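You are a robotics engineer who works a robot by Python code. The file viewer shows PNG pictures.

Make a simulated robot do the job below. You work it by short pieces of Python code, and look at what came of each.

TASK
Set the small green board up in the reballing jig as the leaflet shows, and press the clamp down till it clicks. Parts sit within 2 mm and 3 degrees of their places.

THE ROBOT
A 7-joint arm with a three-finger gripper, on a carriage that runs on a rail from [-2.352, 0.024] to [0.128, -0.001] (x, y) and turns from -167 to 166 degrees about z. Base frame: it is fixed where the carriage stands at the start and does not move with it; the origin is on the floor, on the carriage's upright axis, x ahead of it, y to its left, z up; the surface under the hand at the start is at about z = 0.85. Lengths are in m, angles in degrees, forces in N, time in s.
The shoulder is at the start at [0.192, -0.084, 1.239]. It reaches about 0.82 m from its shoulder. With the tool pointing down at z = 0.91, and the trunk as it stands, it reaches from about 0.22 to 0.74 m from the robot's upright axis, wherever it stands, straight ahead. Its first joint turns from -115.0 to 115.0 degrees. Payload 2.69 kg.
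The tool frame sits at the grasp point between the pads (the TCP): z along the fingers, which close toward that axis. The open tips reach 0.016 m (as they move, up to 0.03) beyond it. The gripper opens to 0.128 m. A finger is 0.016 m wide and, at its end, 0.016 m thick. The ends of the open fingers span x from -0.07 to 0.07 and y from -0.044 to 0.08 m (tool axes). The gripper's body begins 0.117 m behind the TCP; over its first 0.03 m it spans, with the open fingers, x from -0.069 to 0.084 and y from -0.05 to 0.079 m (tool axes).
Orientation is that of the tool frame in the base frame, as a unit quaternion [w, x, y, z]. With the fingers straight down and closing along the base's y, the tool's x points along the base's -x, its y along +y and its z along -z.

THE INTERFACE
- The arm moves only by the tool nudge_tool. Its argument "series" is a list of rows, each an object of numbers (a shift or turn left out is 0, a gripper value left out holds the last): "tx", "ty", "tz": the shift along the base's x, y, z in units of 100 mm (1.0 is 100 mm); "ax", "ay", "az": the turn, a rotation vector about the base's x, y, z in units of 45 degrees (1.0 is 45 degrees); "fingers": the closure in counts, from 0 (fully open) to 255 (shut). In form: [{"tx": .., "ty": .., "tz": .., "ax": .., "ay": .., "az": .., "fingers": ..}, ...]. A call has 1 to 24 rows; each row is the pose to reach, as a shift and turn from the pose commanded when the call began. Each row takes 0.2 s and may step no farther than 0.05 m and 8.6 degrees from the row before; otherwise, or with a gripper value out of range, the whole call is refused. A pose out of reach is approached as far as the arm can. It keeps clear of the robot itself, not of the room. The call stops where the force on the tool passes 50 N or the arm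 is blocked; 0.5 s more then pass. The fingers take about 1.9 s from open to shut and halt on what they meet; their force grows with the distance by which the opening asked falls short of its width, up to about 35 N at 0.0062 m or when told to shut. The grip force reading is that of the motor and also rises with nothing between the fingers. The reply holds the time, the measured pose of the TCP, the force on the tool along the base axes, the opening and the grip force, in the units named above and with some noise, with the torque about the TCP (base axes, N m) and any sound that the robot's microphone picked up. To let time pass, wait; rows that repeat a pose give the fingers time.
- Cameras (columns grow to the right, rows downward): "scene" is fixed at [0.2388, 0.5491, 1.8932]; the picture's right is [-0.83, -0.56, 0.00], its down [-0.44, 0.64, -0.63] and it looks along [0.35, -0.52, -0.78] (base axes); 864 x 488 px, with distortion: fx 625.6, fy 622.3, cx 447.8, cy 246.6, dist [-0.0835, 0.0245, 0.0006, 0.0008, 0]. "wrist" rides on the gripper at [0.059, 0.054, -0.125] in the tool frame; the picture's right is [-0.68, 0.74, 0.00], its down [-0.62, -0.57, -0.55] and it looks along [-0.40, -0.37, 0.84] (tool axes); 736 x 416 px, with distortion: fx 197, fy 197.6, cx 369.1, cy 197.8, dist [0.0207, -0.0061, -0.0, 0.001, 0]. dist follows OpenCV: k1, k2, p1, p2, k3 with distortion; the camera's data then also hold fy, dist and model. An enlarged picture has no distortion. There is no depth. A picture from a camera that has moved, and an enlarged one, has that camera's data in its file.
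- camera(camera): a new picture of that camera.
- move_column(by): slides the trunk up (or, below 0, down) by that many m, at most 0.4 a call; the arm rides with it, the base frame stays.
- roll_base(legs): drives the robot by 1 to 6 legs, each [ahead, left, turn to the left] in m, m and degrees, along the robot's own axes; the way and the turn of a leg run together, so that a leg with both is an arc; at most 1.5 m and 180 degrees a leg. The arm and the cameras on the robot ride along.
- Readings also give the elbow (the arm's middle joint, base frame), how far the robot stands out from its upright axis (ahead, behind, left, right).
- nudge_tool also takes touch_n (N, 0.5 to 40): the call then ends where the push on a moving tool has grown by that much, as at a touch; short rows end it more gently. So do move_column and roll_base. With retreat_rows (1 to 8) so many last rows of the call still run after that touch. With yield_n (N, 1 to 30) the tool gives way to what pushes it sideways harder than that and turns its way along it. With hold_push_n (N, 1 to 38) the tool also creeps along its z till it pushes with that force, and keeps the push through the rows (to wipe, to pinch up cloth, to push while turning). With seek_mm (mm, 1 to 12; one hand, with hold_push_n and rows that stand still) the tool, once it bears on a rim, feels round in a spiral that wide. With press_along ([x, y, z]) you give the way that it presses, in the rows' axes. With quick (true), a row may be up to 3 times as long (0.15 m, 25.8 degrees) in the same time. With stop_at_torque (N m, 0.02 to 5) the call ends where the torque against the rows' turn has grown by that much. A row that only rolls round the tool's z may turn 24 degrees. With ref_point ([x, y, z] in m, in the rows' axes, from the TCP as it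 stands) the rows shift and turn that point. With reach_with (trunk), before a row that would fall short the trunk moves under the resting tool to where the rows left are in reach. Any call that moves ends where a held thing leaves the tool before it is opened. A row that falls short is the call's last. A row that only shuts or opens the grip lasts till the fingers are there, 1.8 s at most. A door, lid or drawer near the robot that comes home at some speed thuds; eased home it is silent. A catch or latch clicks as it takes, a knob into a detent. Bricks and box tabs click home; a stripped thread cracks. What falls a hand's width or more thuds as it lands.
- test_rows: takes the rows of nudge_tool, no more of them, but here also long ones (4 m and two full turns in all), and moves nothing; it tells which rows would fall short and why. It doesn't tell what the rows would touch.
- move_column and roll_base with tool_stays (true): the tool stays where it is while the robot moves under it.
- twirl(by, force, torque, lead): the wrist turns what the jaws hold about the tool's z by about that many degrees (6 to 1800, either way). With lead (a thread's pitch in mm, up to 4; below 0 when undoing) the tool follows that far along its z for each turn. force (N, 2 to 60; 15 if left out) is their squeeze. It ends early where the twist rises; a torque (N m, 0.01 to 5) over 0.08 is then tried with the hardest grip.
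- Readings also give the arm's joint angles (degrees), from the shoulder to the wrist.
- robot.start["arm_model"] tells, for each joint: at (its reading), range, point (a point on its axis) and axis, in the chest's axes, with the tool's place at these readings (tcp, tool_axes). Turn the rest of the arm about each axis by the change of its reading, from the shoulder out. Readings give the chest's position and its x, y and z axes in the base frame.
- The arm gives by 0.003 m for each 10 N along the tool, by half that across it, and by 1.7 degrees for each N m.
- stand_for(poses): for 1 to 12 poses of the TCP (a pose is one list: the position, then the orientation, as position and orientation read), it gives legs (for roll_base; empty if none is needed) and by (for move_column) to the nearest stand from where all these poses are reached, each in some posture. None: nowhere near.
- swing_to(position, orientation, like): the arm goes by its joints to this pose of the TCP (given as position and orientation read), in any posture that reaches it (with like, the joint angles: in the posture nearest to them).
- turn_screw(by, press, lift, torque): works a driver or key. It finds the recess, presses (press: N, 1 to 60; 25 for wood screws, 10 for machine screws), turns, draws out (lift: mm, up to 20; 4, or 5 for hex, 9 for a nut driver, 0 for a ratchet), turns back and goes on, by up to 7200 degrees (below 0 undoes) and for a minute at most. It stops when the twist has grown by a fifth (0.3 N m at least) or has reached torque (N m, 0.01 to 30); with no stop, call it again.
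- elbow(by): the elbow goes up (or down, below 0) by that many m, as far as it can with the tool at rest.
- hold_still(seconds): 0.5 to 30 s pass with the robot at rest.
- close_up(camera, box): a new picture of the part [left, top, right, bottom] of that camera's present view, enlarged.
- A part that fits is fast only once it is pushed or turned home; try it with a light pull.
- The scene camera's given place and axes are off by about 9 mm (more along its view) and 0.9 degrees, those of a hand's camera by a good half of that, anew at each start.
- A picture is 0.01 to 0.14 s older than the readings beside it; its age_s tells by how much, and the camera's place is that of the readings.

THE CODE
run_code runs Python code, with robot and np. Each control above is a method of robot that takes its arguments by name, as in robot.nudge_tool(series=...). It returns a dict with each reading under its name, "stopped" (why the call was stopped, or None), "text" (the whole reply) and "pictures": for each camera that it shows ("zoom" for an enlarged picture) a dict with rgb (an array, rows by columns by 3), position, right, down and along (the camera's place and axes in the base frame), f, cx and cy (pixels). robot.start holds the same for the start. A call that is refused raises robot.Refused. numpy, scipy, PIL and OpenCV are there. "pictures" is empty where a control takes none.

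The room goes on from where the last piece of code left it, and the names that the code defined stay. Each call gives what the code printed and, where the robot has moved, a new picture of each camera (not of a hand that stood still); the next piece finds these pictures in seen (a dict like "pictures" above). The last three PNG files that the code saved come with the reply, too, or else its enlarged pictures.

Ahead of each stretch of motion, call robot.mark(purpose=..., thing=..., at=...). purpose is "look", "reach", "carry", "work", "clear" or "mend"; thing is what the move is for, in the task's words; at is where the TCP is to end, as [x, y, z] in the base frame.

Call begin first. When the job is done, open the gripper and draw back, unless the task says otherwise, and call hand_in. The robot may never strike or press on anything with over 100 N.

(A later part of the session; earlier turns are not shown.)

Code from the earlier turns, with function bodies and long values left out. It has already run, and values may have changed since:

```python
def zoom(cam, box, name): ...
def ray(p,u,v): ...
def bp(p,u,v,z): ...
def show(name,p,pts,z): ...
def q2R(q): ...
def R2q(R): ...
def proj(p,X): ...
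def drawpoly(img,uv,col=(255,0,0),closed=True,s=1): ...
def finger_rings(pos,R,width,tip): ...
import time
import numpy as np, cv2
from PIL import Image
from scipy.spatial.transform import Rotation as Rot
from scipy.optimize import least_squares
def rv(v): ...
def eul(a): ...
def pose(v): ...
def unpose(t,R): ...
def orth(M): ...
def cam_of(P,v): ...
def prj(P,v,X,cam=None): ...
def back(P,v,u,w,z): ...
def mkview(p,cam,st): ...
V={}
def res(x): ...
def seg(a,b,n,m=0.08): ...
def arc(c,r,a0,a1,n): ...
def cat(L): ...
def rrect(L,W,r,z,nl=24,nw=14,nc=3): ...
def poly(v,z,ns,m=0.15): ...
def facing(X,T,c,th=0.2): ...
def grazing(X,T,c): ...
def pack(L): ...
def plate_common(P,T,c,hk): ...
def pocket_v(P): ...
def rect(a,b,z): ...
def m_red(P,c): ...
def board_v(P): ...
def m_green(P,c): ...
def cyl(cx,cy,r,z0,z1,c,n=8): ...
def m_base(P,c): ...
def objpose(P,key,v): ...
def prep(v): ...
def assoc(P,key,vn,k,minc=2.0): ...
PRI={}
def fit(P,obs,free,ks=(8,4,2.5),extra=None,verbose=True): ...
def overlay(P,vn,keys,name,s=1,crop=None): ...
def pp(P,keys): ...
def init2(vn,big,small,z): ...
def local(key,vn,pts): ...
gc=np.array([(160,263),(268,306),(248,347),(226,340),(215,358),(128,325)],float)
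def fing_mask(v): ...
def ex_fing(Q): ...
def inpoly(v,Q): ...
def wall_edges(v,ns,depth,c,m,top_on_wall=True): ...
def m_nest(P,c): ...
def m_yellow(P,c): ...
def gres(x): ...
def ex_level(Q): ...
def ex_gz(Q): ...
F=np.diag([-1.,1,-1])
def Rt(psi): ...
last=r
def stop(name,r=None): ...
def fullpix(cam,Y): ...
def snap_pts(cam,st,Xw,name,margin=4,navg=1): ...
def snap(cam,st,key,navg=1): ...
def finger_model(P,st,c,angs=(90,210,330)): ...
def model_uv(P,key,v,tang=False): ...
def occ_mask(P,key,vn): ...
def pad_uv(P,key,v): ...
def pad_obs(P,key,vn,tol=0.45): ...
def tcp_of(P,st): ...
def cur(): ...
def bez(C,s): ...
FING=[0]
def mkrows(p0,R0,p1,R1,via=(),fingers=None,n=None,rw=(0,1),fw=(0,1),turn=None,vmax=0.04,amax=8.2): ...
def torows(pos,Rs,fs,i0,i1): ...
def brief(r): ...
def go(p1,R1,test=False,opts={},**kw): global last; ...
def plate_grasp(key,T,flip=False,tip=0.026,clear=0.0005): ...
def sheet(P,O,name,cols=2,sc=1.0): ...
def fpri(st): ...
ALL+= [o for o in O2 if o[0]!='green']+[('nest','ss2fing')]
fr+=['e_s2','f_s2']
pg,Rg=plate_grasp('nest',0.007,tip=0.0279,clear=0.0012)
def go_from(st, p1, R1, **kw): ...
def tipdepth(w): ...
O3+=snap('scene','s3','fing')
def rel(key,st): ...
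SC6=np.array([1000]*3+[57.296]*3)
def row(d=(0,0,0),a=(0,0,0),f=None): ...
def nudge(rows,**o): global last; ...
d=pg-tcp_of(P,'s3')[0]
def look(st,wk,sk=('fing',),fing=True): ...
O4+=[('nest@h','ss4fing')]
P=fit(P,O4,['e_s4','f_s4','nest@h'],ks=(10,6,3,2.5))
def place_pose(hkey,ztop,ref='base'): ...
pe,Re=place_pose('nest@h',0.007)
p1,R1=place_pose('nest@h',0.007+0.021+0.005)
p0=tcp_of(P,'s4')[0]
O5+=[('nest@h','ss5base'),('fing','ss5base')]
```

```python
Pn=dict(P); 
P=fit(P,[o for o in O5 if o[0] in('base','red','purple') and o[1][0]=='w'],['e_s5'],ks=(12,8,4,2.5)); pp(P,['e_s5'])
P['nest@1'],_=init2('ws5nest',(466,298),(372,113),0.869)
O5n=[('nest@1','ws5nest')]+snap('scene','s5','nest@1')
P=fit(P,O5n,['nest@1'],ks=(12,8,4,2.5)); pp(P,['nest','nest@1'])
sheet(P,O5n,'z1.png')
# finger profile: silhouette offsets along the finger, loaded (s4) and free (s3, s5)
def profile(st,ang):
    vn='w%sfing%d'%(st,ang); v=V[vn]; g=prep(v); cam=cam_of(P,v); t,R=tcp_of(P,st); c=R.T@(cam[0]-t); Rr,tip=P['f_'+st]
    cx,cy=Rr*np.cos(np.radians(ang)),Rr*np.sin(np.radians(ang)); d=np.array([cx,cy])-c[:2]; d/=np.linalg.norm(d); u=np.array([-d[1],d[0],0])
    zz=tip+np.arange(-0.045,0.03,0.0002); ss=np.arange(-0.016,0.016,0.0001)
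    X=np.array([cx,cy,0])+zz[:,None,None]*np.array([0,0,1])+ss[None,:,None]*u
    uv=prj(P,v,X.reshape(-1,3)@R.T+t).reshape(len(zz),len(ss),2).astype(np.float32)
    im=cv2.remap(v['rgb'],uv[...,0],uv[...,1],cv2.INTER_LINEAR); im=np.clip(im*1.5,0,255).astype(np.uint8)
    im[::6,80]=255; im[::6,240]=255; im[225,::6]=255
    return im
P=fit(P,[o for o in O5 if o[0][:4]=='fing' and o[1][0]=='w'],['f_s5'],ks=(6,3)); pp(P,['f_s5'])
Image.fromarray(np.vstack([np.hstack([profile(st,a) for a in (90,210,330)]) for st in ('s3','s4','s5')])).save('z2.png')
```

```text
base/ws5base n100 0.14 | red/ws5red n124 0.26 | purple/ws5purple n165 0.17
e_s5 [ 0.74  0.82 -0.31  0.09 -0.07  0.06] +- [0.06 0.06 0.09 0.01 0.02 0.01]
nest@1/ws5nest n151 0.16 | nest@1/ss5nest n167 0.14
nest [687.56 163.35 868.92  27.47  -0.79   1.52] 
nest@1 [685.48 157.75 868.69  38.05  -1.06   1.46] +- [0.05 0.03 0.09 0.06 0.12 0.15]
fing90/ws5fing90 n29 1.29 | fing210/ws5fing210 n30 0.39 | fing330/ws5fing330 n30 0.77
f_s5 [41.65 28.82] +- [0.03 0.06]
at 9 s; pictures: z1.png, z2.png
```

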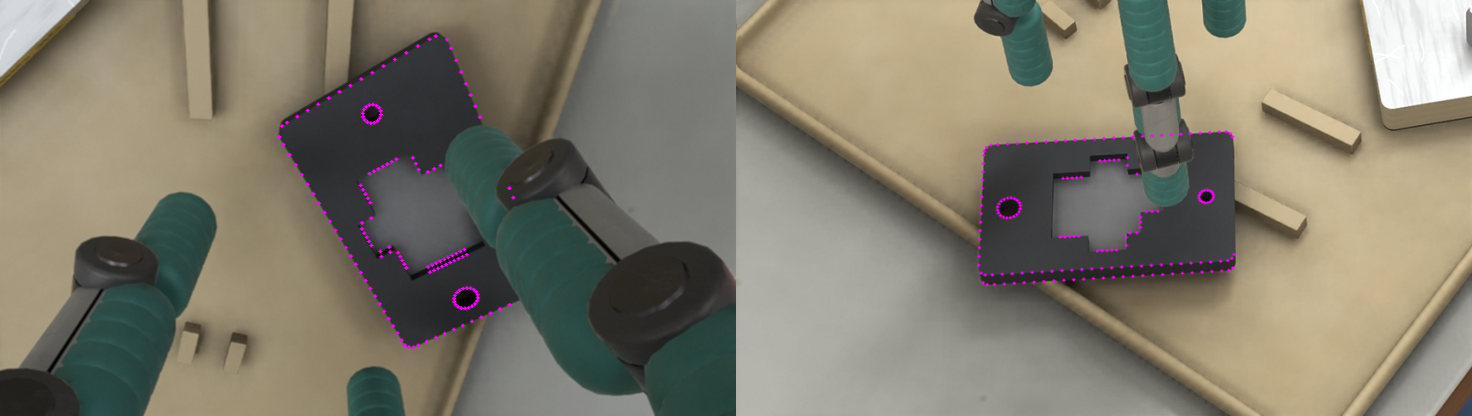

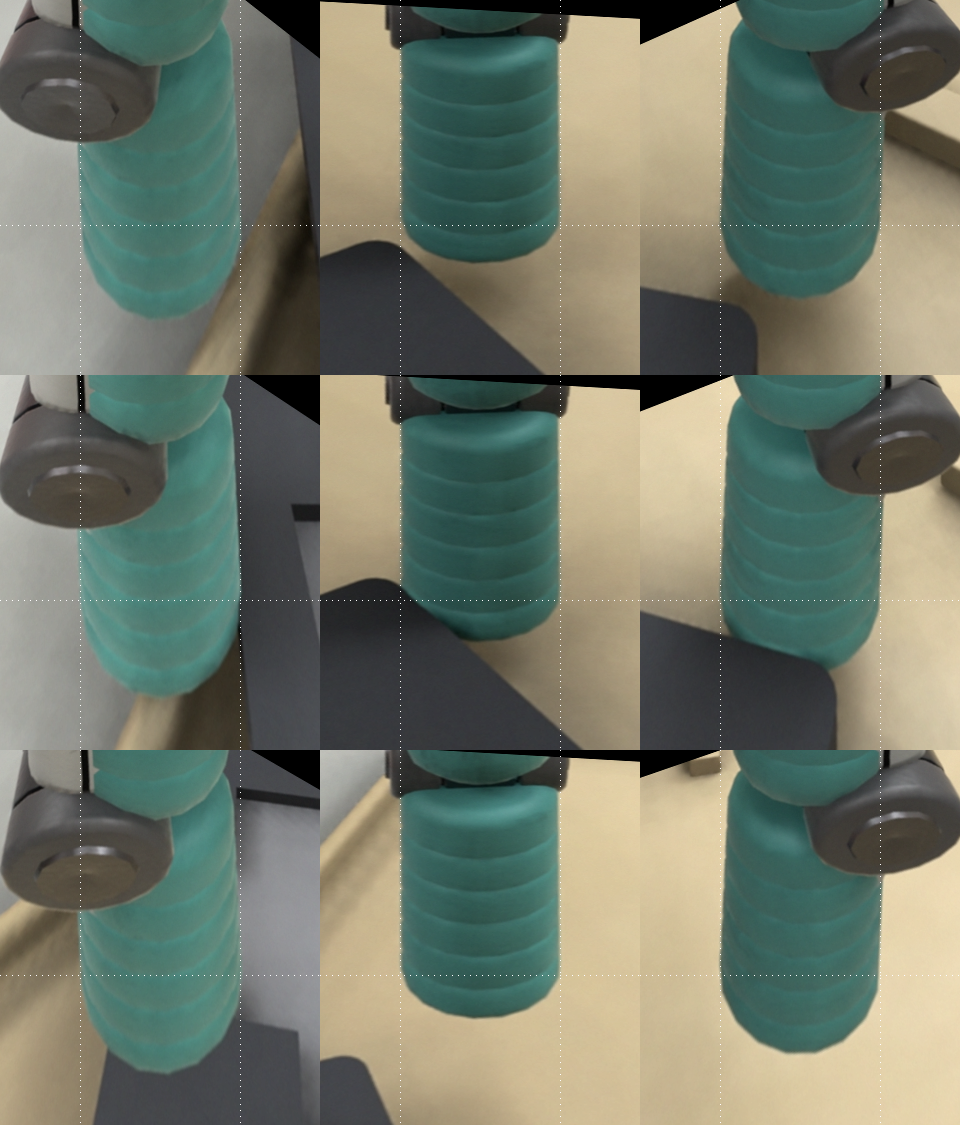

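```python
def tipdepth(w): return 0.030-0.072+np.sqrt(0.072**2-(w/2+0.008-0.029)**2)
pg,Rg=plate_grasp('nest@1',0.007,tip=0.0279,clear=0.0003)
robot.mark(purpose='mend',thing='dark nest plate',at=[float(x) for x in pg])
go_from('s5',pg,Rg,via=[pg+[0,0,0.04]],n=7,fingers=72,fw=(0,0.4))
O6=look('s6',['nest@1','base']); O6+=[('nest@1','ss6fing')]
P=fit(P,O6,['e_s6','f_s6'],ks=(12,8,4,2.5)); pp(P,['e_s6','f_s6']); print(pg,tcp_of(P,'s6')[0], rel('nest@1','s6')*SC6)
sheet(P,[O6[0],O6[-1]],'z1.png')
```

```text
{'stopped': None, 'time_s': 11.2, 'position': [0.6935, 0.1478, 0.8883], 'ft_force': [-0.1, -0.2, -0.2], 'moment': [0.0, -0.02, 0.01], 'width': 0.0918, 'grasp_force': 0.1, 'joint angles': [16.1, -20.9, 59.2, 100.8, -0.1, 22.8, -29.4]}
  >> ["joints allow a turn about the tool's z of: [210.0, -150.0]"]
rows 7 err mm [ 0.08  1.91 -0.57] deg [0.11 0.17 0.05]
nest@1/ws6nest n152 0.15 | base/ws6base n172 0.16 | fing90/ws6fing90 n26 0.85 | fing210/ws6fing210 n30 0.52 | fing330/ws6fing330 n27 0.41 | fing/ss6fing n85 0.77 | nest@1/ss6fing n154 0.17
e_s6 [ 0.11 -0.39 -0.38  0.13 -0.04  0.14] +- [0.04 0.03 0.06 0.03 0.04 0.02]
f_s6 [53.89 25.46] +- [0.02 0.06]
[0.6927 0.1479 0.8896] [0.6921 0.1486 0.8889] [  0.056   10.6922 -20.5885  -0.1234  -0.0692  -0.2704]
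at 11 s; pictures: scene, wrist, z1.png
```

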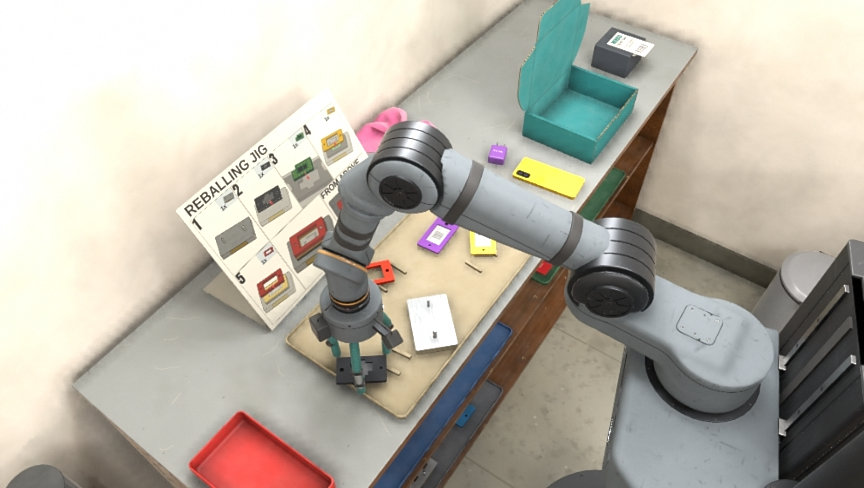

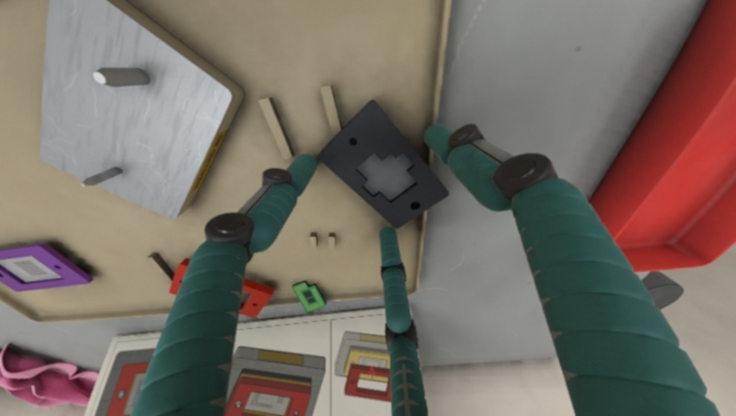

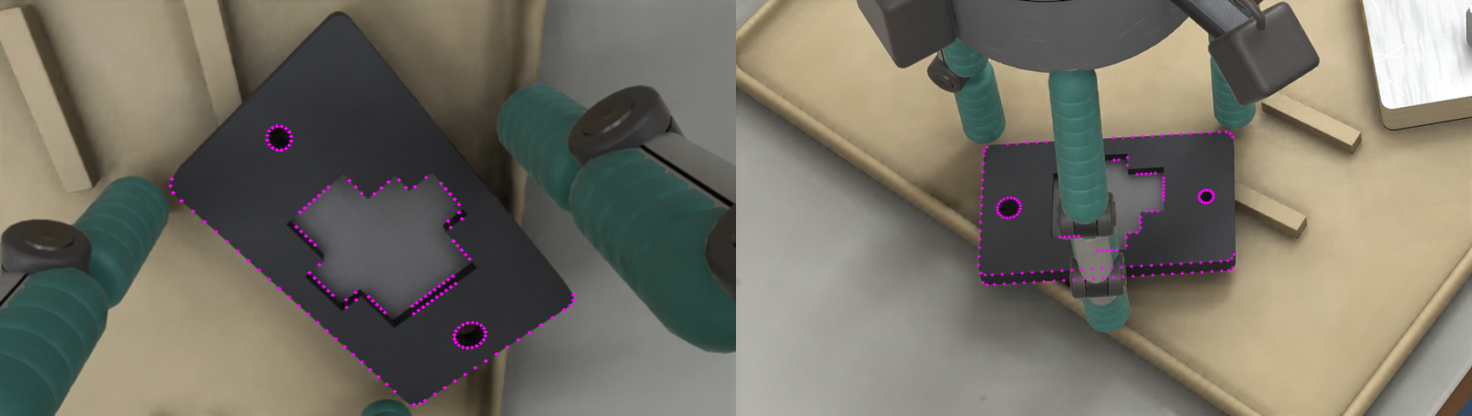

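```python
d=pg-tcp_of(P,'s6')[0]; d[2]=0.0002
nudge([row(d,f=82),row(d,f=92),row(d,f=100),row(d,f=125),row(d,f=125)])
P['nest@h']=np.array([0,0.01165,-0.0209,0,0,0])
O7=look('s7',['nest@h','base']); O7+=[('nest@h','ss7fing')]
P=fit(P,O7,['e_s7','f_s7','nest@h'],ks=(10,6,3,2.5),verbose=False); pp(P,['f_s7','nest@h']); print(tcp_of(P,'s7')[0])
nudge([row((0,0,0.002)),row((0,0,0.005))])
O8=look('s8',['nest@h','base']); O8+=[('nest@h','ss8fing')]
P=fit(P,O8,['e_s8','f_s8','nest@h'],ks=(10,6,3,2.5)); pp(P,['f_s8','nest@h']); print(tcp_of(P,'s8')[0])
sheet(P,[O7[0],O7[-1],O8[0],O8[-1]],'z1.png')
```

```text
{'stopped': None, 'time_s': 13.0, 'position': [0.694, 0.1474, 0.8887], 'ft_force': [-1.2, 0.7, -0.4], 'moment': [0.04, 0.01, 0.04], 'width': 0.0767, 'grasp_force': 34.7, 'joint angles': [16.2, -20.9, 59.2, 100.7, -0.1, 23.0, -29.6]}
  >> ['mean force: [-0.15, -0.04, 0.64]', "joints allow a turn about the tool's z of: [210.0, -150.0]"]
f_s7 [46.01 27.86] +- [0.02 0.07]
nest@h [ -0.58  11.59 -20.92  -0.03  -0.1   -0.33] +- [0.05 0.05 0.13 0.08 0.14 0.15]
[0.6927 0.1483 0.8891]
{'stopped': None, 'time_s': 13.8, 'position': [0.6954, 0.1482, 0.8948], 'ft_force': [0.3, 0.2, -0.8], 'moment': [0.03, -0.04, 0.02], 'width': 0.0767, 'grasp_force': 34.9, 'joint angles': [16.1, -20.7, 58.4, 100.7, -0.6, 23.9, -29.5]}
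  >> ["joints allow a turn about the tool's z of: [210.0, -150.0]"]
nest@h/ws8nest n141 0.13 | base/ws8base n171 0.18 | fing90/ws8fing90 n28 0.55 | fing210/ws8fing210 n22 0.53 | fing330/ws8fing330 n22 0.94 | fing/ss8fing n78 0.33 | nest@h/ss8fing n144 0.12
f_s8 [46.   27.88] +- [0.02 0.07]
nest@h [ -0.55  11.58 -20.93  -0.02  -0.11  -0.35] +- [0.05 0.05 0.13 0.08 0.14 0.15]
[0.6938 0.149  0.8942]
at 14 s; pictures: scene, wrist, z1.png
```

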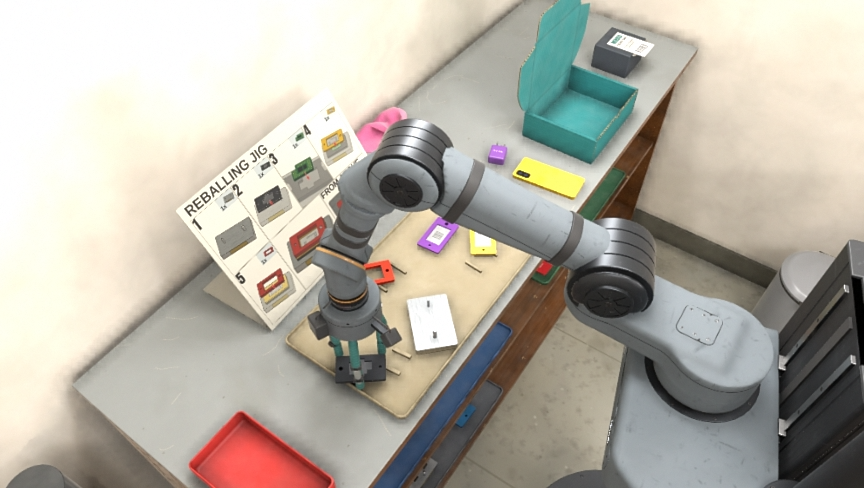

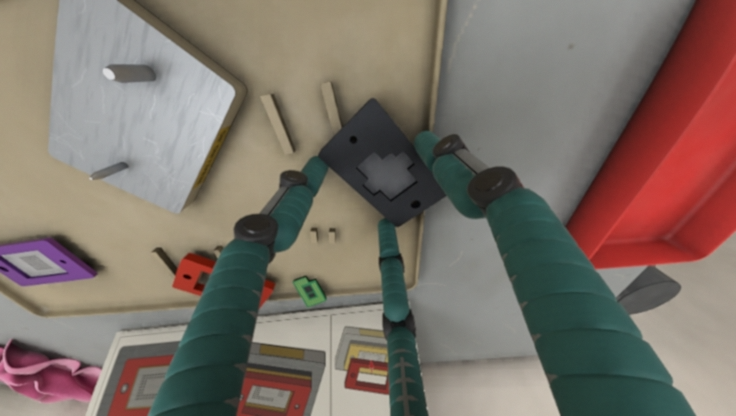

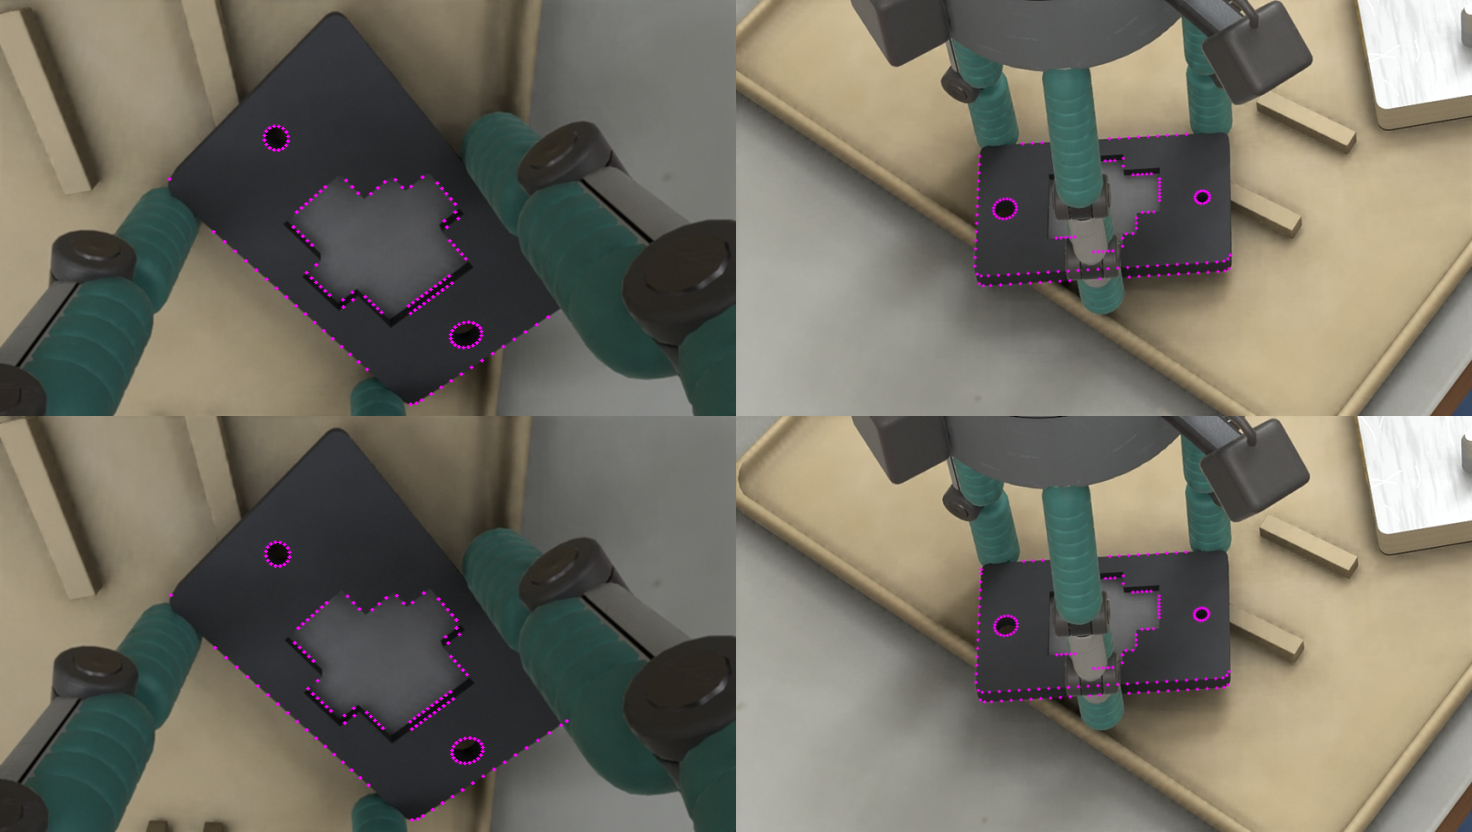

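```python
pe,Re=place_pose('nest@h',0.007)
robot.mark(purpose='carry',thing='dark nest plate',at=[float(x) for x in pe])
p1,R1=place_pose('nest@h',0.007+0.021+0.006); p0=tcp_of(P,'s8')[0]
go_from('s8',p1,R1,via=[p0+[0,0,0.065],p1+[0,0,0.04]],rw=(0.05,0.95),vmax=0.03)
if not last['stopped']:
    O9=look('s9',['nest@h','base','red','yellow','purple'],sk=('base',))
    O9+=[('nest@h','ss9base'),('fing','ss9base')]
    print(O9); sheet(P,[o for o in O9 if o[0] in('nest@h','base')],'z1.png',2,1)
```

```text
{'stopped': None, 'time_s': 17.3, 'position': [0.6462, 0.0071, 0.9258], 'ft_force': [0.1, 0.1, 0.5], 'moment': [0.04, 0.0, 0.01], 'width': 0.0767, 'grasp_force': 35.1, 'joint angles': [39.5, -34.9, 48.2, 118.4, -4.2, 15.5, -127.8]}
  >> ["joints allow a turn about the tool's z of: [320.0, -40.0]"]
rows 15 err mm [ 1.63 -2.4   1.48] deg [ 0.24 -0.05  0.08]
[('nest@h', 'ws9nest'), ('base', 'ws9base'), ('red', 'ws9red'), ('fing90', 'ws9fing90'), ('fing210', 'ws9fing210'), ('fing330', 'ws9fing330'), ('base', 'ss9base'), ('nest@h', 'ss9base'), ('fing', 'ss9base')]
at 17 s; pictures: scene, wrist, z1.png
```

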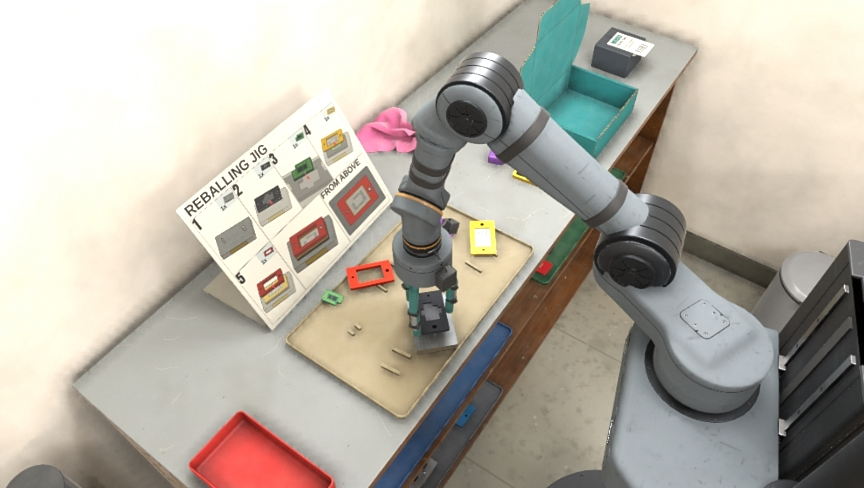

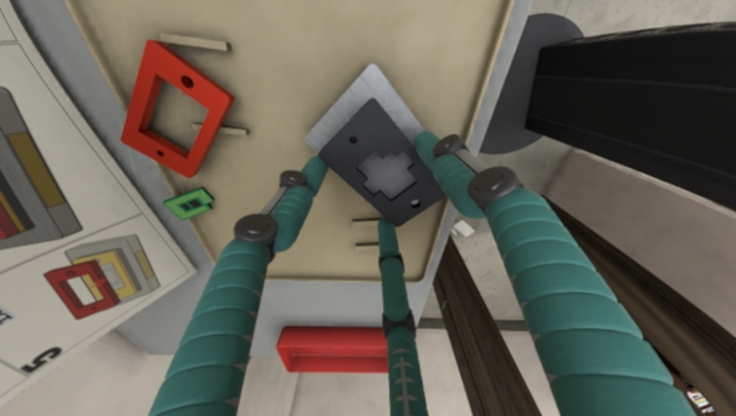

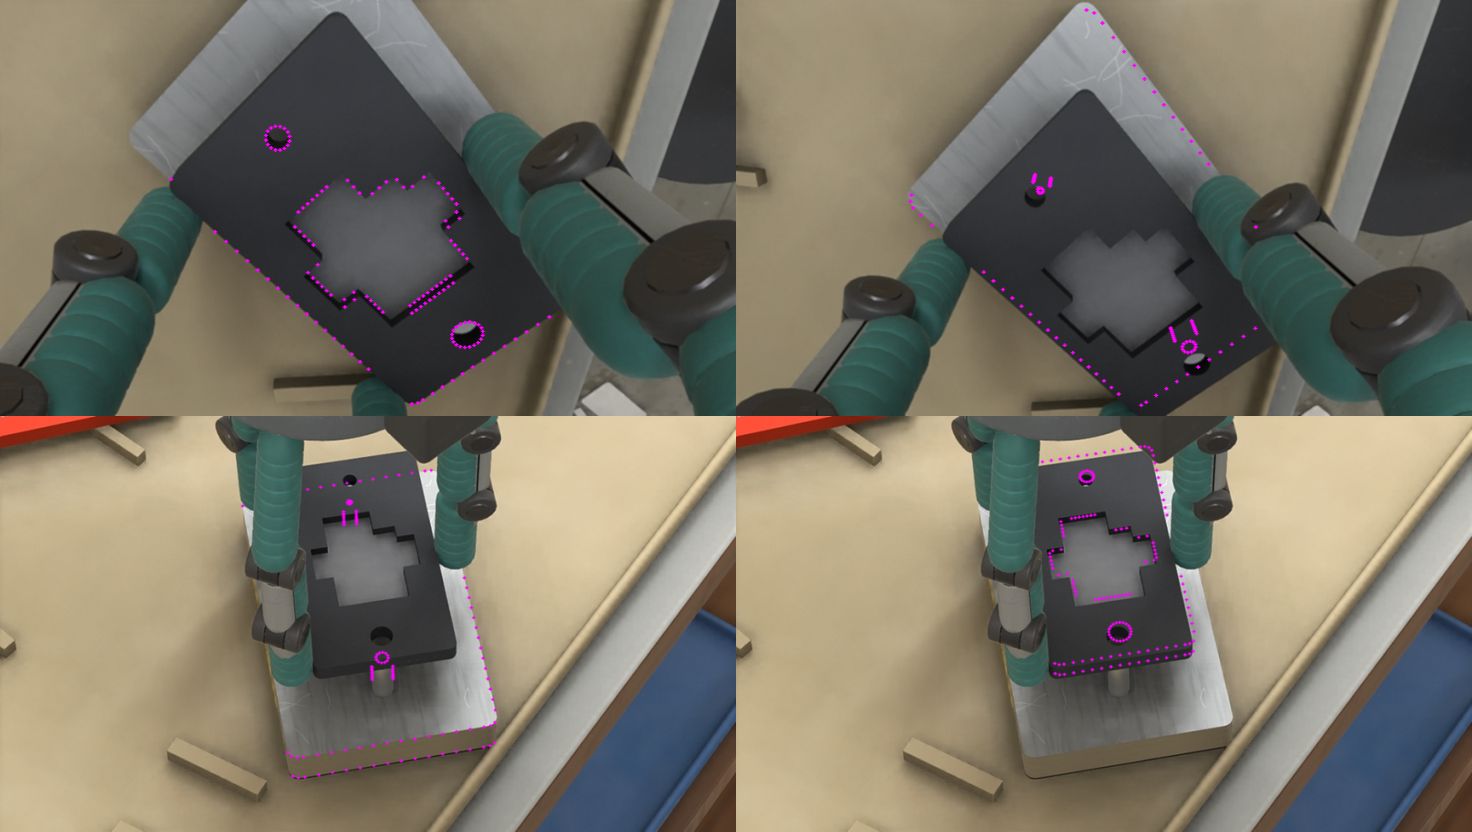

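```python
def hullmask(key,vn,dil=9):
    v=V[vn]; uv=model_uv(P,key,v); m=np.zeros(v['rgb'].shape[:2],np.uint8)
    cv2.fillConvexPoly(m,cv2.convexHull(np.clip(uv,-3000,3000).astype(np.int32)),1); return cv2.dilate(m,np.ones((dil,dil),np.uint8))>0
def occl(O,top,unders,dil=13):
    for k,vn in O:
        if k in unders:
            m=hullmask(top,vn,dil); V[vn]['mask_'+k]=m|V[vn].get('mask_'+k,False)
def grazing(X,T,c):
    N=np.c_[T[:,1],-T[:,0],0*T[:,0]]; d=c-X; d/=np.linalg.norm(d,axis=1)[:,None]; q=(N*d).sum(1)
    return (q>0.005)&(q<(0.12 if np.linalg.norm(c)>0.3 else 0.06))
occl(O9,'nest@h',['base'])
P=fit(P,O9,['e_s9','f_s9','nest@h'],ks=(12,8,4,2.5)); pp(P,['e_s9','f_s9','nest@h'])
def offs(hkey,st,ref='base'):
    t,R=objpose(P,hkey,dict(st=st)); tb,Rb=pose(P[ref]); return unpose(Rb.T@(t-tb),Rb.T@R)*SC6
print(offs('nest@h','s9'))
P['nest@h9']=P['nest@h'].copy()
ALL+=O3+[o for o in O5 if o[0] in('base','red','purple') and o[1][0]=='w']+O5n+O6+[(k.replace('@h','@h9'),v) for k,v in O9]
fr+=['e_s3','f_s3','e_s5','nest@1','e_s6','f_s6','e_s9','f_s9','nest@h9','tc']
PRI['e_']=(np.zeros(6),np.r_[0.001,0.001,0.0005,np.radians([0.08,0.08,0.1])])
t=time.time(); P=fit(P,ALL,fr,ks=(3,2.5),extra=[ex_level],verbose=False); print(time.time()-t); pp(P,fr)
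P['nest@h']=P['nest@h9'].copy(); print(offs('nest@h','s9'))
```

```text
nest@h/ws9nest n144 0.22 | base/ws9base n34 0.12 | red/ws9red n214 0.26 | fing90/ws9fing90 n28 0.74 | fing210/ws9fing210 n22 0.58 | fing330/ws9fing330 n22 1.01 | base/ss9base n62 0.19 | nest@h/ss9base n157 0.22 | fing/ss9base n76 0.85
e_s9 [-0.36  1.71 -0.18  0.02 -0.01 -0.08] +- [0.04 0.06 0.12 0.05 0.03 0.02]
f_s9 [45.98 27.86] +- [0.02 0.08]
nest@h [ -0.49  11.56 -21.09  -0.14  -0.13  -0.7 ] +- [0.04 0.04 0.08 0.06 0.09 0.19]
[-0.5003  0.2385 34.7171 -0.1502 -0.1349 -0.6108]
7.4095964431762695
nest [687.62 162.96 869.2   27.46  -0.76   1.52] +- [0.5  0.53 0.52 0.05 0.06 0.08]
red [ 808.51  -25.61  869.75 -130.2     1.46    0.87] +- [0.55 0.51 0.52 0.06 0.06 0.06]
yellow [ 670.78 -243.57  865.85  -55.89   -1.64   -1.49] +- [0.53 0.63 0.55 0.05 0.04 0.07]
purple [ 755.26 -196.56  865.1   -86.53   -0.02   -0.  ] +- [0.54 0.6  0.54 0.05 0.03 0.04]
base [637.28  -0.   870.   134.56  -0.     0.02] +- [0.49 0.49 0.52 0.05 0.04 0.04]
dp [91.86 53.96  3.28 71.82] +- [0.14 0.08 0.07 0.11]
hn [4.13 2.64] +- [0.02 0.02]
hy [4.07 2.59] +- [0.03 0.03]
hr [4.11 2.59] +- [0.03 0.04]
dn [ 6.91 20.31 13.33 11.93  4.94  6.94 19.91] +- [0.05 0.04 0.03 0.06 0.05 0.03 0.04]
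dnd [3.76] +- [0.06]
dy [ 4.03 25.91 16.96] +- [0.02 0.05 0.03]
dyd [3.31] +- [0.04]
dr [ 7.99 26.87 17.95] +- [0.05 0.05 0.04]
db [119.86  79.94   4.26  14.44] +- [0.18 0.12 0.14 0.09]
dpin [ 3.95  2.47 20.96  2.3   0.77] +- [0.03 0.03 0.07 0.03 0.05]
sc [ 0.07 -3.85  6.14  1.03  0.49  0.26  0.35] +- [0.89 0.85 2.53 0.03 0.04 0.03 0.16]
wc [-6.11 -2.97 14.58  0.29  0.22  0.11  0.02] +- [0.09 0.26 0.41 0.03 0.03 0.01 0.07]
e_s0 [-0.22  0.75 -0.58 -0.03 -0.01  0.06] +- [0.51 0.6  0.37 0.04 0.04 0.04]
e_s1 [-0.34 -0.37  0.27  0.04  0.15 -0.05] +- [0.43 0.46 0.32 0.03 0.04 0.04]
f_s0 [71.95 15.75] +- [0.11 0.35]
f_s1 [71.99 16.13] +- [0.12 0.35]
df [7.88 2.67] +- [0.02 0.31]
e_s2 [ 0.2  -0.79  0.16 -0.07 -0.05 -0.02] +- [0.4  0.43 0.22 0.03 0.03 0.04]
f_s2 [56.25 24.69] +- [0.09 0.36]
e_s3 [ 0.67 -0.37  0.26 -0.01 -0.02  0.01] +- [0.4  0.43 0.23 0.04 0.05 0.04]
f_s3 [52.76 25.92] +- [0.08 0.36]
e_s5 [ 0.36  0.52 -0.23  0.05 -0.06  0.06] +- [0.4  0.42 0.22 0.03 0.04 0.04]
nest@1 [685.54 157.31 868.89  38.05  -1.05   1.39] +- [0.5  0.53 0.52 0.06 0.1  0.11]
e_s6 [-0.21 -0.6  -0.3   0.08 -0.02  0.12] +- [0.4  0.42 0.24 0.04 0.05 0.04]
f_s6 [53.89 25.46] +- [0.08 0.36]
e_s9 [-0.49  0.91 -0.02  0.02 -0.01 -0.1 ] +- [0.65 0.66 0.24 0.06 0.05 0.04]
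f_s9 [45.98 27.88] +- [0.07 0.36]
nest@h9 [ -0.5   11.56 -20.9   -0.14  -0.14  -0.65] +- [0.04 0.04 0.42 0.07 0.09 0.19]
tc [-0.17 -0.39 -0.  ] +- [0.39 0.39 0.2 ]
[-0.5015  0.2208 34.6866 -0.1523 -0.1442 -0.5803]
at 17 s; pictures: none, as the robot has not moved
```

```python
def lower(st,hkey,ztop,touch=6,first=0.004,step=0.005,**o):
    pe,Re=tcp_of(P,st); p1,R1=place_pose(hkey,ztop); d=p1-pe; a=Rot.from_matrix(R1@Re.T).as_rotvec()
    zs=[-first/2,-first]+list(np.linspace(-first,d[2],int(np.ceil((-d[2]-first)/step))+1)[1:])
    rows=[row((d[0],d[1],z),a) for z in zs]; print('d',d*1000,np.degrees(a))
    return nudge(rows,touch_n=touch,**o)
lower('s9','nest@h',0.0065)
O10=look('s10',['nest@h','base','red'],sk=('base',)); O10+=[('nest@h','ss10base'),('fing','ss10base')]
occl(O10,'nest@h',['base'])
P=fit(P,O10,['e_s10','f_s10','nest@h'],ks=(12,8,4,2.5)); pp(P,['e_s10','nest@h']); print(offs('nest@h','s10'))
sheet(P,[o for o in O10 if o[0] in('nest@h',)],'z1.png',2,1)
```

```text
d [ -0.1109   0.7142 -28.3065] [-0.5095  0.313   0.1532]
{'stopped': "stopped in row 7: the force on the tool changed by as much as was asked; the commanded pose now lies on the row's line, as far along as the tool got", 'time_s': 19.5, 'position': [0.6448, 0.0086, 0.899], 'ft_force': [1.3, 0.0, 1.5], 'moment': [0.08, -0.04, -0.02], 'width': 0.0767, 'grasp_force': 34.9, 'joint angles': [38.8, -34.6, 53.4, 116.9, -6.3, 11.6, -123.4]}
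  >> ["joints allow a turn about the tool's z of: [320.0, -50.0]", "stopped in row 7: the force on the tool changed by as much as was asked; the commanded pose now lies on the row's line, as far along as the tool got"]
nest@h/ws10nest n136 0.24 | base/ws10base n57 0.27 | red/ws10red n214 0.19 | fing90/ws10fing90 n28 1.15 | fing210/ws10fing210 n22 0.51 | fing330/ws10fing330 n22 1.14 | base/ss10base n47 0.81 | nest@h/ss10base n135 0.22 | fing/ss10base n76 0.35
e_s10 [-0.09  0.5   0.28  0.01  0.05  0.05] +- [0.04 0.05 0.09 0.04 0.03 0.02]
nest@h [ -0.54  11.54 -20.87  -0.08  -0.19  -0.52] +- [0.04 0.04 0.07 0.07 0.1  0.2 ]
[ 0.3945  0.1527  7.7202 -0.0177  0.1498  0.0422]
at 19 s; pictures: scene, wrist, z1.png
```

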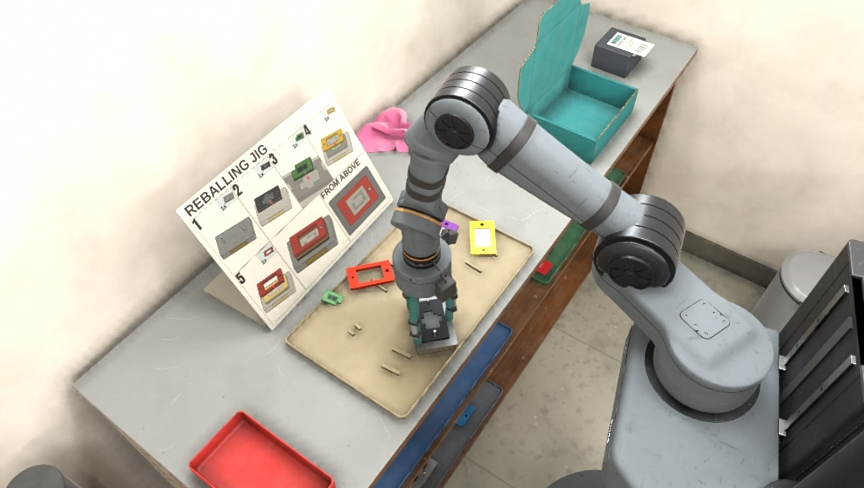

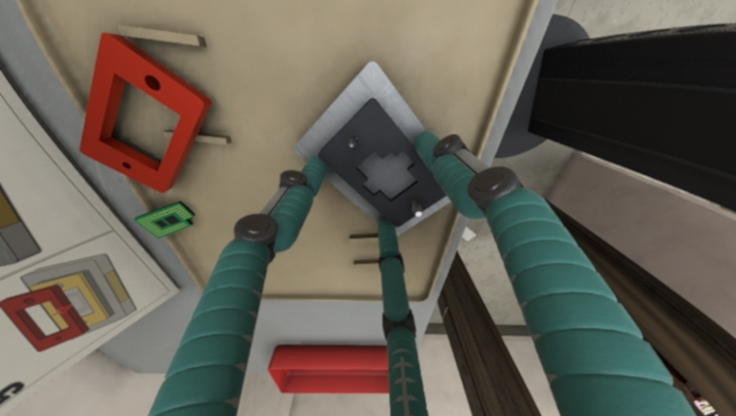

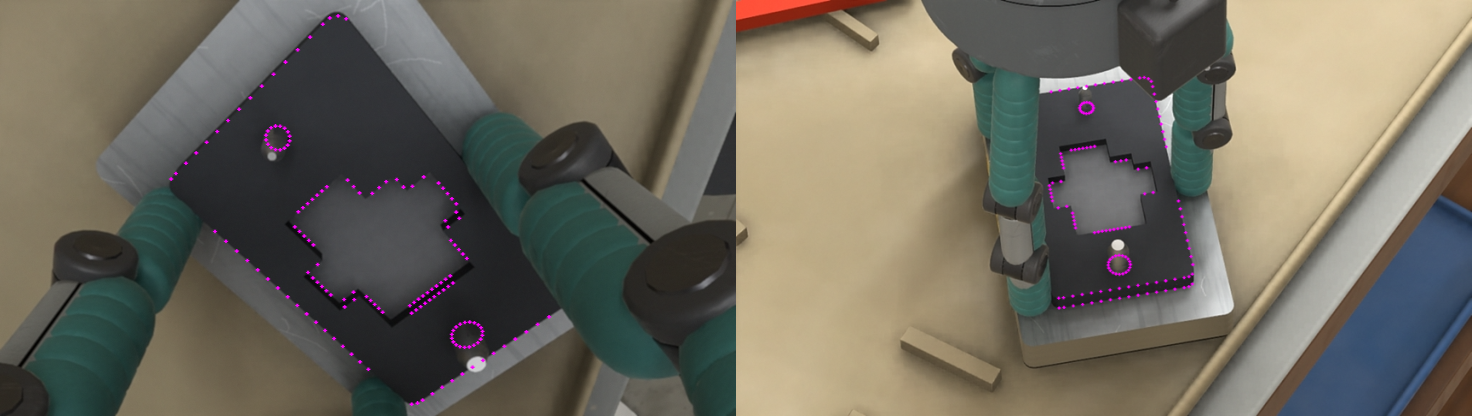

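```python
P['base@2']=P['base'].copy()
O10b=[(k.replace('base','base@2'),v) for k,v in O10]; occl(O10b,'nest@h',['base@2'])
P=fit(P,O10b,['e_s10','f_s10','nest@h','base@2'],ks=(4,2.5,2.5)); pp(P,['e_s10','f_s10','nest@h','base','base@2']); print(offs('nest@h','s10','base@2'))
# board start from hand-picked corners in the scene and a wrist view
def gres(x):
    t,R=pose(x); v=np.array(board_v(P)); X=np.c_[v,np.zeros(6)]@R.T+t
    return np.r_[(prj(P,V['zB'],X[[0,5,4,3,2,1]])-gc).ravel(),(prj(P,V['ws1green'],X[[0,1,5]])-[(383,270),(455,213),(304,178)]).ravel()]
s=least_squares(gres,P['green']); P['green']=s.x; print(s.fun.round(1)); pp(P,['green'])
OG=[('green','zB'),('green','ws1green'),('green','ws2green')]+snap('wrist','s10','green')
for i in range(2):
    ex=[pad_obs(P,k,v) for k,v in OG]; print([e.n for e in ex])
    P=fit(P,OG if i else [],['green','dpad']+(['dg'] if i else []),ks=(2.5,2),extra=ex)
pp(P,['green','dg','dpad']); print([np.round(1.48*np.median(abs(r))*0.7,2) for r in fit.stats[len(OG):]])
sheet(P,OG,'z1.png')
```

```text
nest@h/ws10nest n135 0.23 | base@2/ws10base n57 0.16 | red/ws10red n214 0.19 | fing90/ws10fing90 n28 0.90 | fing210/ws10fing210 n22 0.55 | fing330/ws10fing330 n22 1.20 | base@2/ss10base n48 0.29 | nest@h/ss10base n135 0.22 | fing/ss10base n74 0.36
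e_s10 [-0.05  0.52  0.16  0.01  0.02  0.05] +- [0.06 0.09 0.18 0.05 0.04 0.03]
f_s10 [45.96 27.9 ] +- [0.03 0.08]
nest@h [ -0.56  11.57 -20.82  -0.06  -0.19  -0.52] +- [0.04 0.04 0.07 0.07 0.1  0.2 ]
base [637.28  -0.   870.   134.56  -0.     0.02] 
base@2 [637.37   0.09 869.7  134.57   0.    -0.12] +- [0.09 0.1  0.25 0.08 0.18 0.25]
[ 0.3436  0.2411  7.9548 -0.0107  0.168   0.1623]
[-2.5  0.6  1.2 -0.5  1.3  0.7  0.5 -0.9  1.9  1.3 -1.2  0.5 -0.7  1.7  0.7  1.8  0.4 -1.7]
green [836.51  61.01 863.75  17.72 -13.05  -2.98] 
[74, 76, 55, 55]

[79, 79, 79, 79]
green/zB n80 0.31 | green/ws1green n75 0.18 | green/ws2green n108 0.28 | green/ws10green n107 0.19
green [836.6   61.07 863.31  17.95 -16.21  -5.42] +- [0.01 0.01 0.01 0.04 0.07 0.09]
dg [ 3.68 20.02 13.02 11.61  4.62] +- [0.06 0.03 0.02 0.06 0.06]
dpad [2.5] +- [0.]
[np.float64(0.21), np.float64(0.21), np.float64(0.29), np.float64(0.33)]
at 19 s; pictures: z1.png
```

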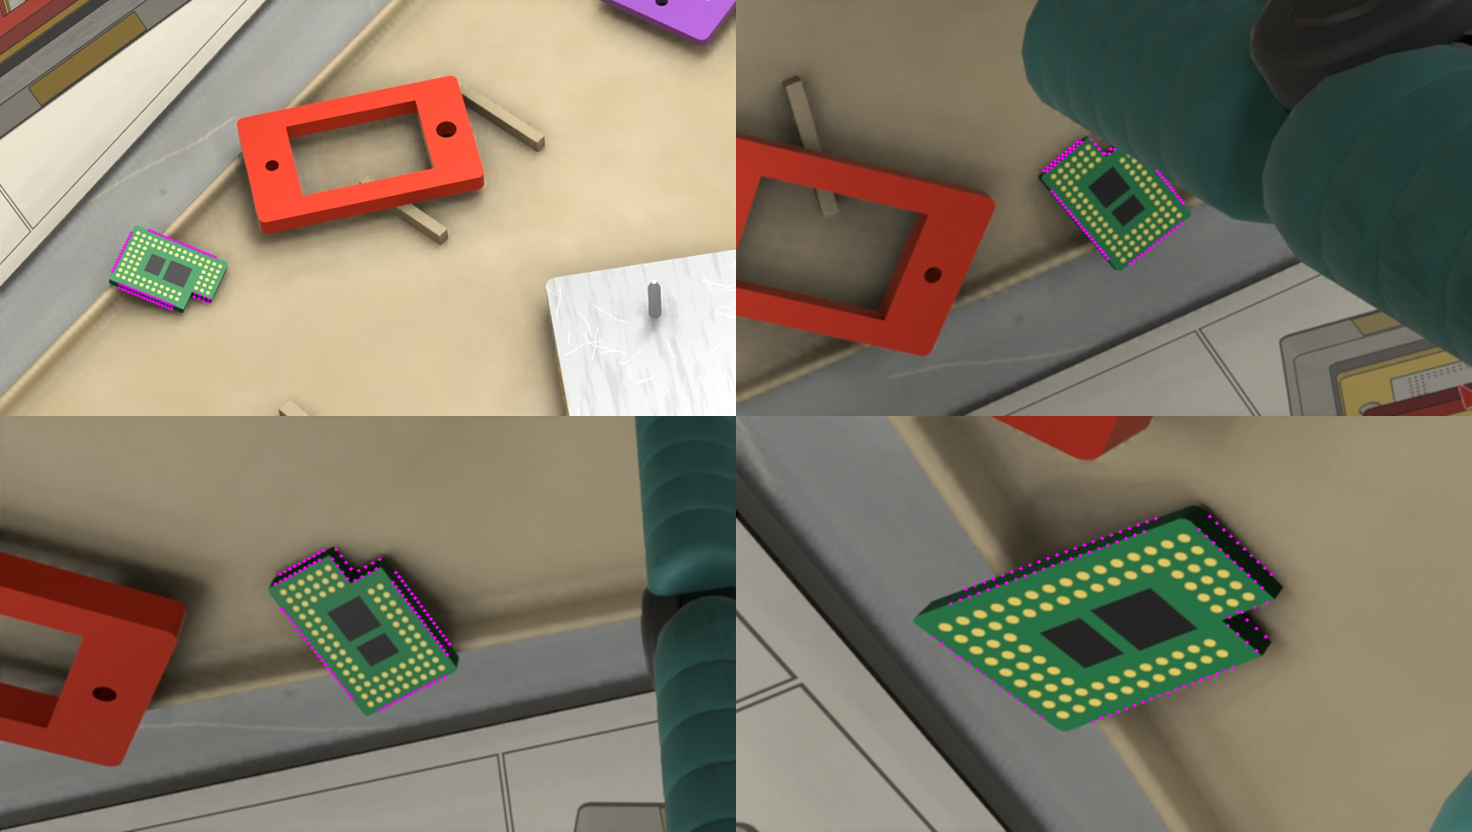

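```python
def sd_box(Q,hx,hy,z0,z1,r=0):
    q=np.abs(Q[:,:2])-[hx-r,hy-r]; dxy=np.linalg.norm(np.maximum(q,0),axis=1)+np.minimum(q.max(1),0)-r
    dz=np.maximum(z0-Q[:,2],Q[:,2]-z1); return np.hypot(np.maximum(dxy,0),np.maximum(dz,0))+np.minimum(np.maximum(dxy,dz),0)
def finger_pts(t,R,Rr,tip,ang):
    th=np.linspace(0,2*np.pi,48,endpoint=False); zs=np.linspace(0,0.025,26)
    X=np.array([[Rr*np.cos(np.radians(ang))+0.008*np.cos(a),Rr*np.sin(np.radians(ang))+0.008*np.sin(a),tip-z] for a in th for z in zs]); return X@R.T+t
def clear(t,R,Rr,tip,gk='green'):
    out={}
    for ang in (90,210,330):
        X=finger_pts(t,R,Rr,tip,ang); tr,Rr_=pose(P['red']); tg,Rg_=pose(P[gk])
        out[ang]=[round(1000*float(x),2) for x in (sd_box((X-tr)@Rr_,.046,.027,-.008,0,.0033).min(),sd_box((X-tg)@Rg_,.020,.013,-.0037,0).min(),X[:,2].min()-0.8538)]
    return out
def board_grasp(depth,dx=0,dy=0,tip=0.030,gk='green'):
    t,R=pose(P[gk]); return t+R@np.array([dx,-0.00636+dy,tip-depth]),R@F
print('red, board, floor')
for dep,dx,dy,Rr in [(0.0025,0,0,0.02736),(0.002,0.001,0.0005,0.030),(0.002,0.003,0.0005,0.0314),(0.002,0.005,0.0005,0.032),(-0.002,0.003,0.001,0.0314),(-0.015,0.003,0.001,0.0314)]:
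    print(dep,dx,dy,Rr,clear(*board_grasp(dep,dx,dy),Rr,0.030))
ph,Rh=board_grasp(-0.018,0.003,0.001); p0=tcp_of(P,'s10')[0]
go(ph,Rh,via=[p0+[0,0,0.09],ph+[-0.025,0,0.08]],rw=(0.12,0.95),test=True)
go(*board_grasp(0.0025),via=[p0+[0,0,0.09],ph+[-0.025,0,0.08]],rw=(0.12,0.95),test=True)
```

```text
red, board, floor
0.0025 0 0 0.02736 {90: [48.37, -0.0, 2.87], 210: [38.02, 0.11, 13.21], 330: [1.31, 0.11, -0.02]}
0.002 0.001 0.0005 0.03 {90: [51.62, 3.14, 3.34], 210: [40.39, 2.57, 14.68], 330: [0.13, 1.35, 0.17]}
0.002 0.003 0.0005 0.0314 {90: [53.76, 4.54, 3.78], 210: [42.76, 5.33, 15.64], 330: [-0.29, 1.63, 0.45]}
0.002 0.005 0.0005 0.032 {90: [55.22, 5.14, 4.28], 210: [44.76, 7.51, 16.37], 330: [-0.06, 1.3, 0.89]}
-0.002 0.003 0.001 0.0314 {90: [54.21, 5.42, 7.55], 210: [43.03, 5.38, 19.42], 330: [0.18, 2.31, 4.23]}
-0.015 0.003 0.001 0.0314 {90: [54.29, 15.82, 19.98], 210: [43.67, 15.81, 31.84], 330: [2.46, 15.04, 16.66]}
20 every row is in reach
20 every row is in reach
at 19 s; pictures: scene, wrist
```

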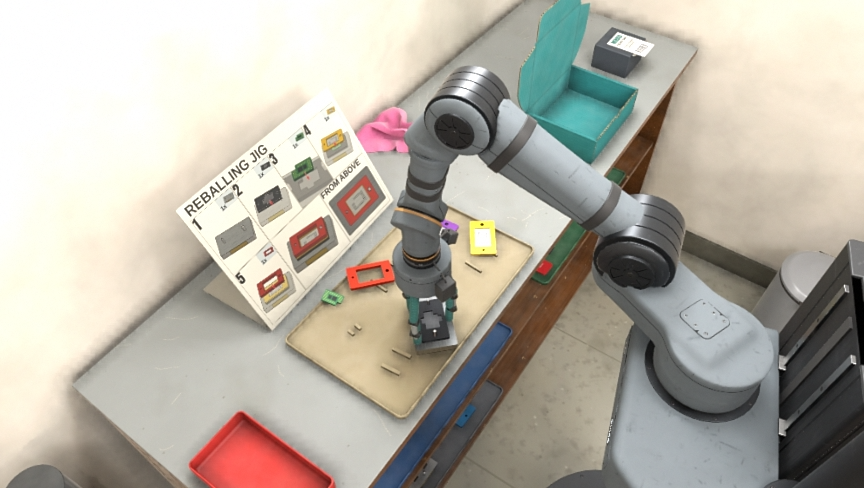

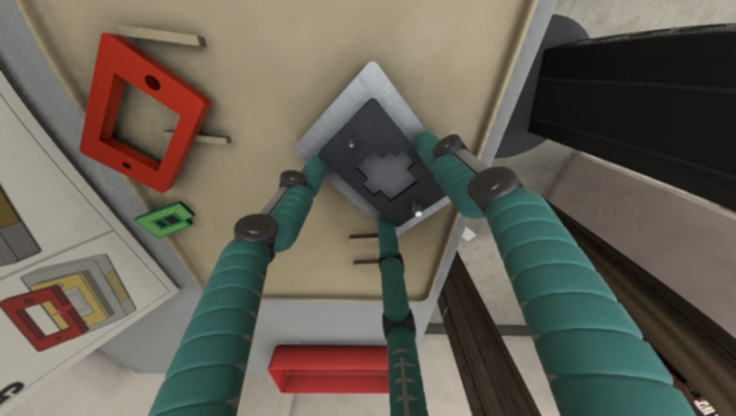

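```python
robot.mark(purpose='clear',thing='dark nest plate',at=[float(x) for x in p0+[0,0,0.04]])
nudge([row(f=80)])
O11=look('s11',['nest@h','base@2','red'],sk=('base@2',)); P['nest@2']=P['base']+[0,0,0.007,0,0,0]
O11=[(k.replace('nest@h','nest@2'),v) for k,v in O11]+[('nest@2','ss11base'),('fing','ss11base')]; occl(O11,'nest@2',['base@2'])
P=fit(P,O11,['e_s11','f_s11','nest@2','base@2'],ks=(6,4,2.5,2.5)); pp(P,['f_s11','nest@2','base@2']); print(tcp_of(P,'s10')[0],tcp_of(P,'s11')[0])
ph,Rh=board_grasp(-0.018,0.002,0.003); p0=tcp_of(P,'s11')[0]
if last['width']>0.085:
    robot.mark(purpose='reach',thing='small green board',at=[float(x) for x in board_grasp(0.0025)[0]])
    go_from('s11',ph,Rh,via=[p0+[0,0,0.05],p0+[0,0,0.10],ph+[-0.025,0,0.08]],rw=(0.15,0.97),fingers=168,fw=(0.25,0.8))
    O12=look('s12',['green','red','purple'],sk=('green',))
    print(O12); sheet(P,O12,'z1.png',2,0.9)
```

```text
{'stopped': None, 'time_s': 20.0, 'position': [0.6433, 0.0086, 0.8987], 'ft_force': [0.6, 0.2, 0.3], 'moment': [0.0, -0.03, 0.01], 'width': 0.0876, 'grasp_force': 0.1, 'joint angles': [39.0, -34.7, 53.3, 117.2, -6.2, 11.4, -123.5]}
  >> ['mean force: [0.56, -0.24, 0.48]', "joints allow a turn about the tool's z of: [320.0, -50.0]"]
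nest@2/ws11nest n151 0.34 | base@2/ws11base n59 0.14 | red/ws11red n213 0.18 | fing90/ws11fing90 n28 1.04 | fing210/ws11fing210 n29 0.52 | fing330/ws11fing330 n29 1.27 | base@2/ss11base n48 0.29 | nest@2/ss11base n152 0.17 | fing/ss11base n78 0.38
f_s11 [51.82 26.27] +- [0.03 0.06]
nest@2 [637.1   -0.03 876.48 134.64  -0.03  -0.13] +- [0.07 0.09 0.16 0.07 0.1  0.19]
base@2 [637.42  -0.04 869.5  134.63  -0.03  -0.13] +- [0.09 0.09 0.24 0.08 0.19 0.24]
[0.6448 0.0089 0.8984] [0.6436 0.0082 0.8981]
{'stopped': None, 'time_s': 24.7, 'position': [0.8274, 0.0571, 0.9094], 'ft_force': [0.6, 0.2, 0.2], 'moment': [-0.02, 0.0, 0.0], 'width': 0.0433, 'grasp_force': 0.0, 'joint angles': [14.2, -4.9, 60.9, 91.7, -11.7, 11.9, -6.0]}
  >> ["joints allow a turn about the tool's z of: [210.0, -170.0]"]
rows 21 err mm [ 0.59 -1.25 -1.07] deg [ 0.42  0.02 -0.  ]
[('green', 'ws12green'), ('red', 'ws12red'), ('purple', 'ws12purple'), ('fing90', 'ws12fing90'), ('fing210', 'ws12fing210'), ('fing330', 'ws12fing330'), ('green', 'ss12green')]
at 25 s; pictures: scene, wrist, z1.png
```

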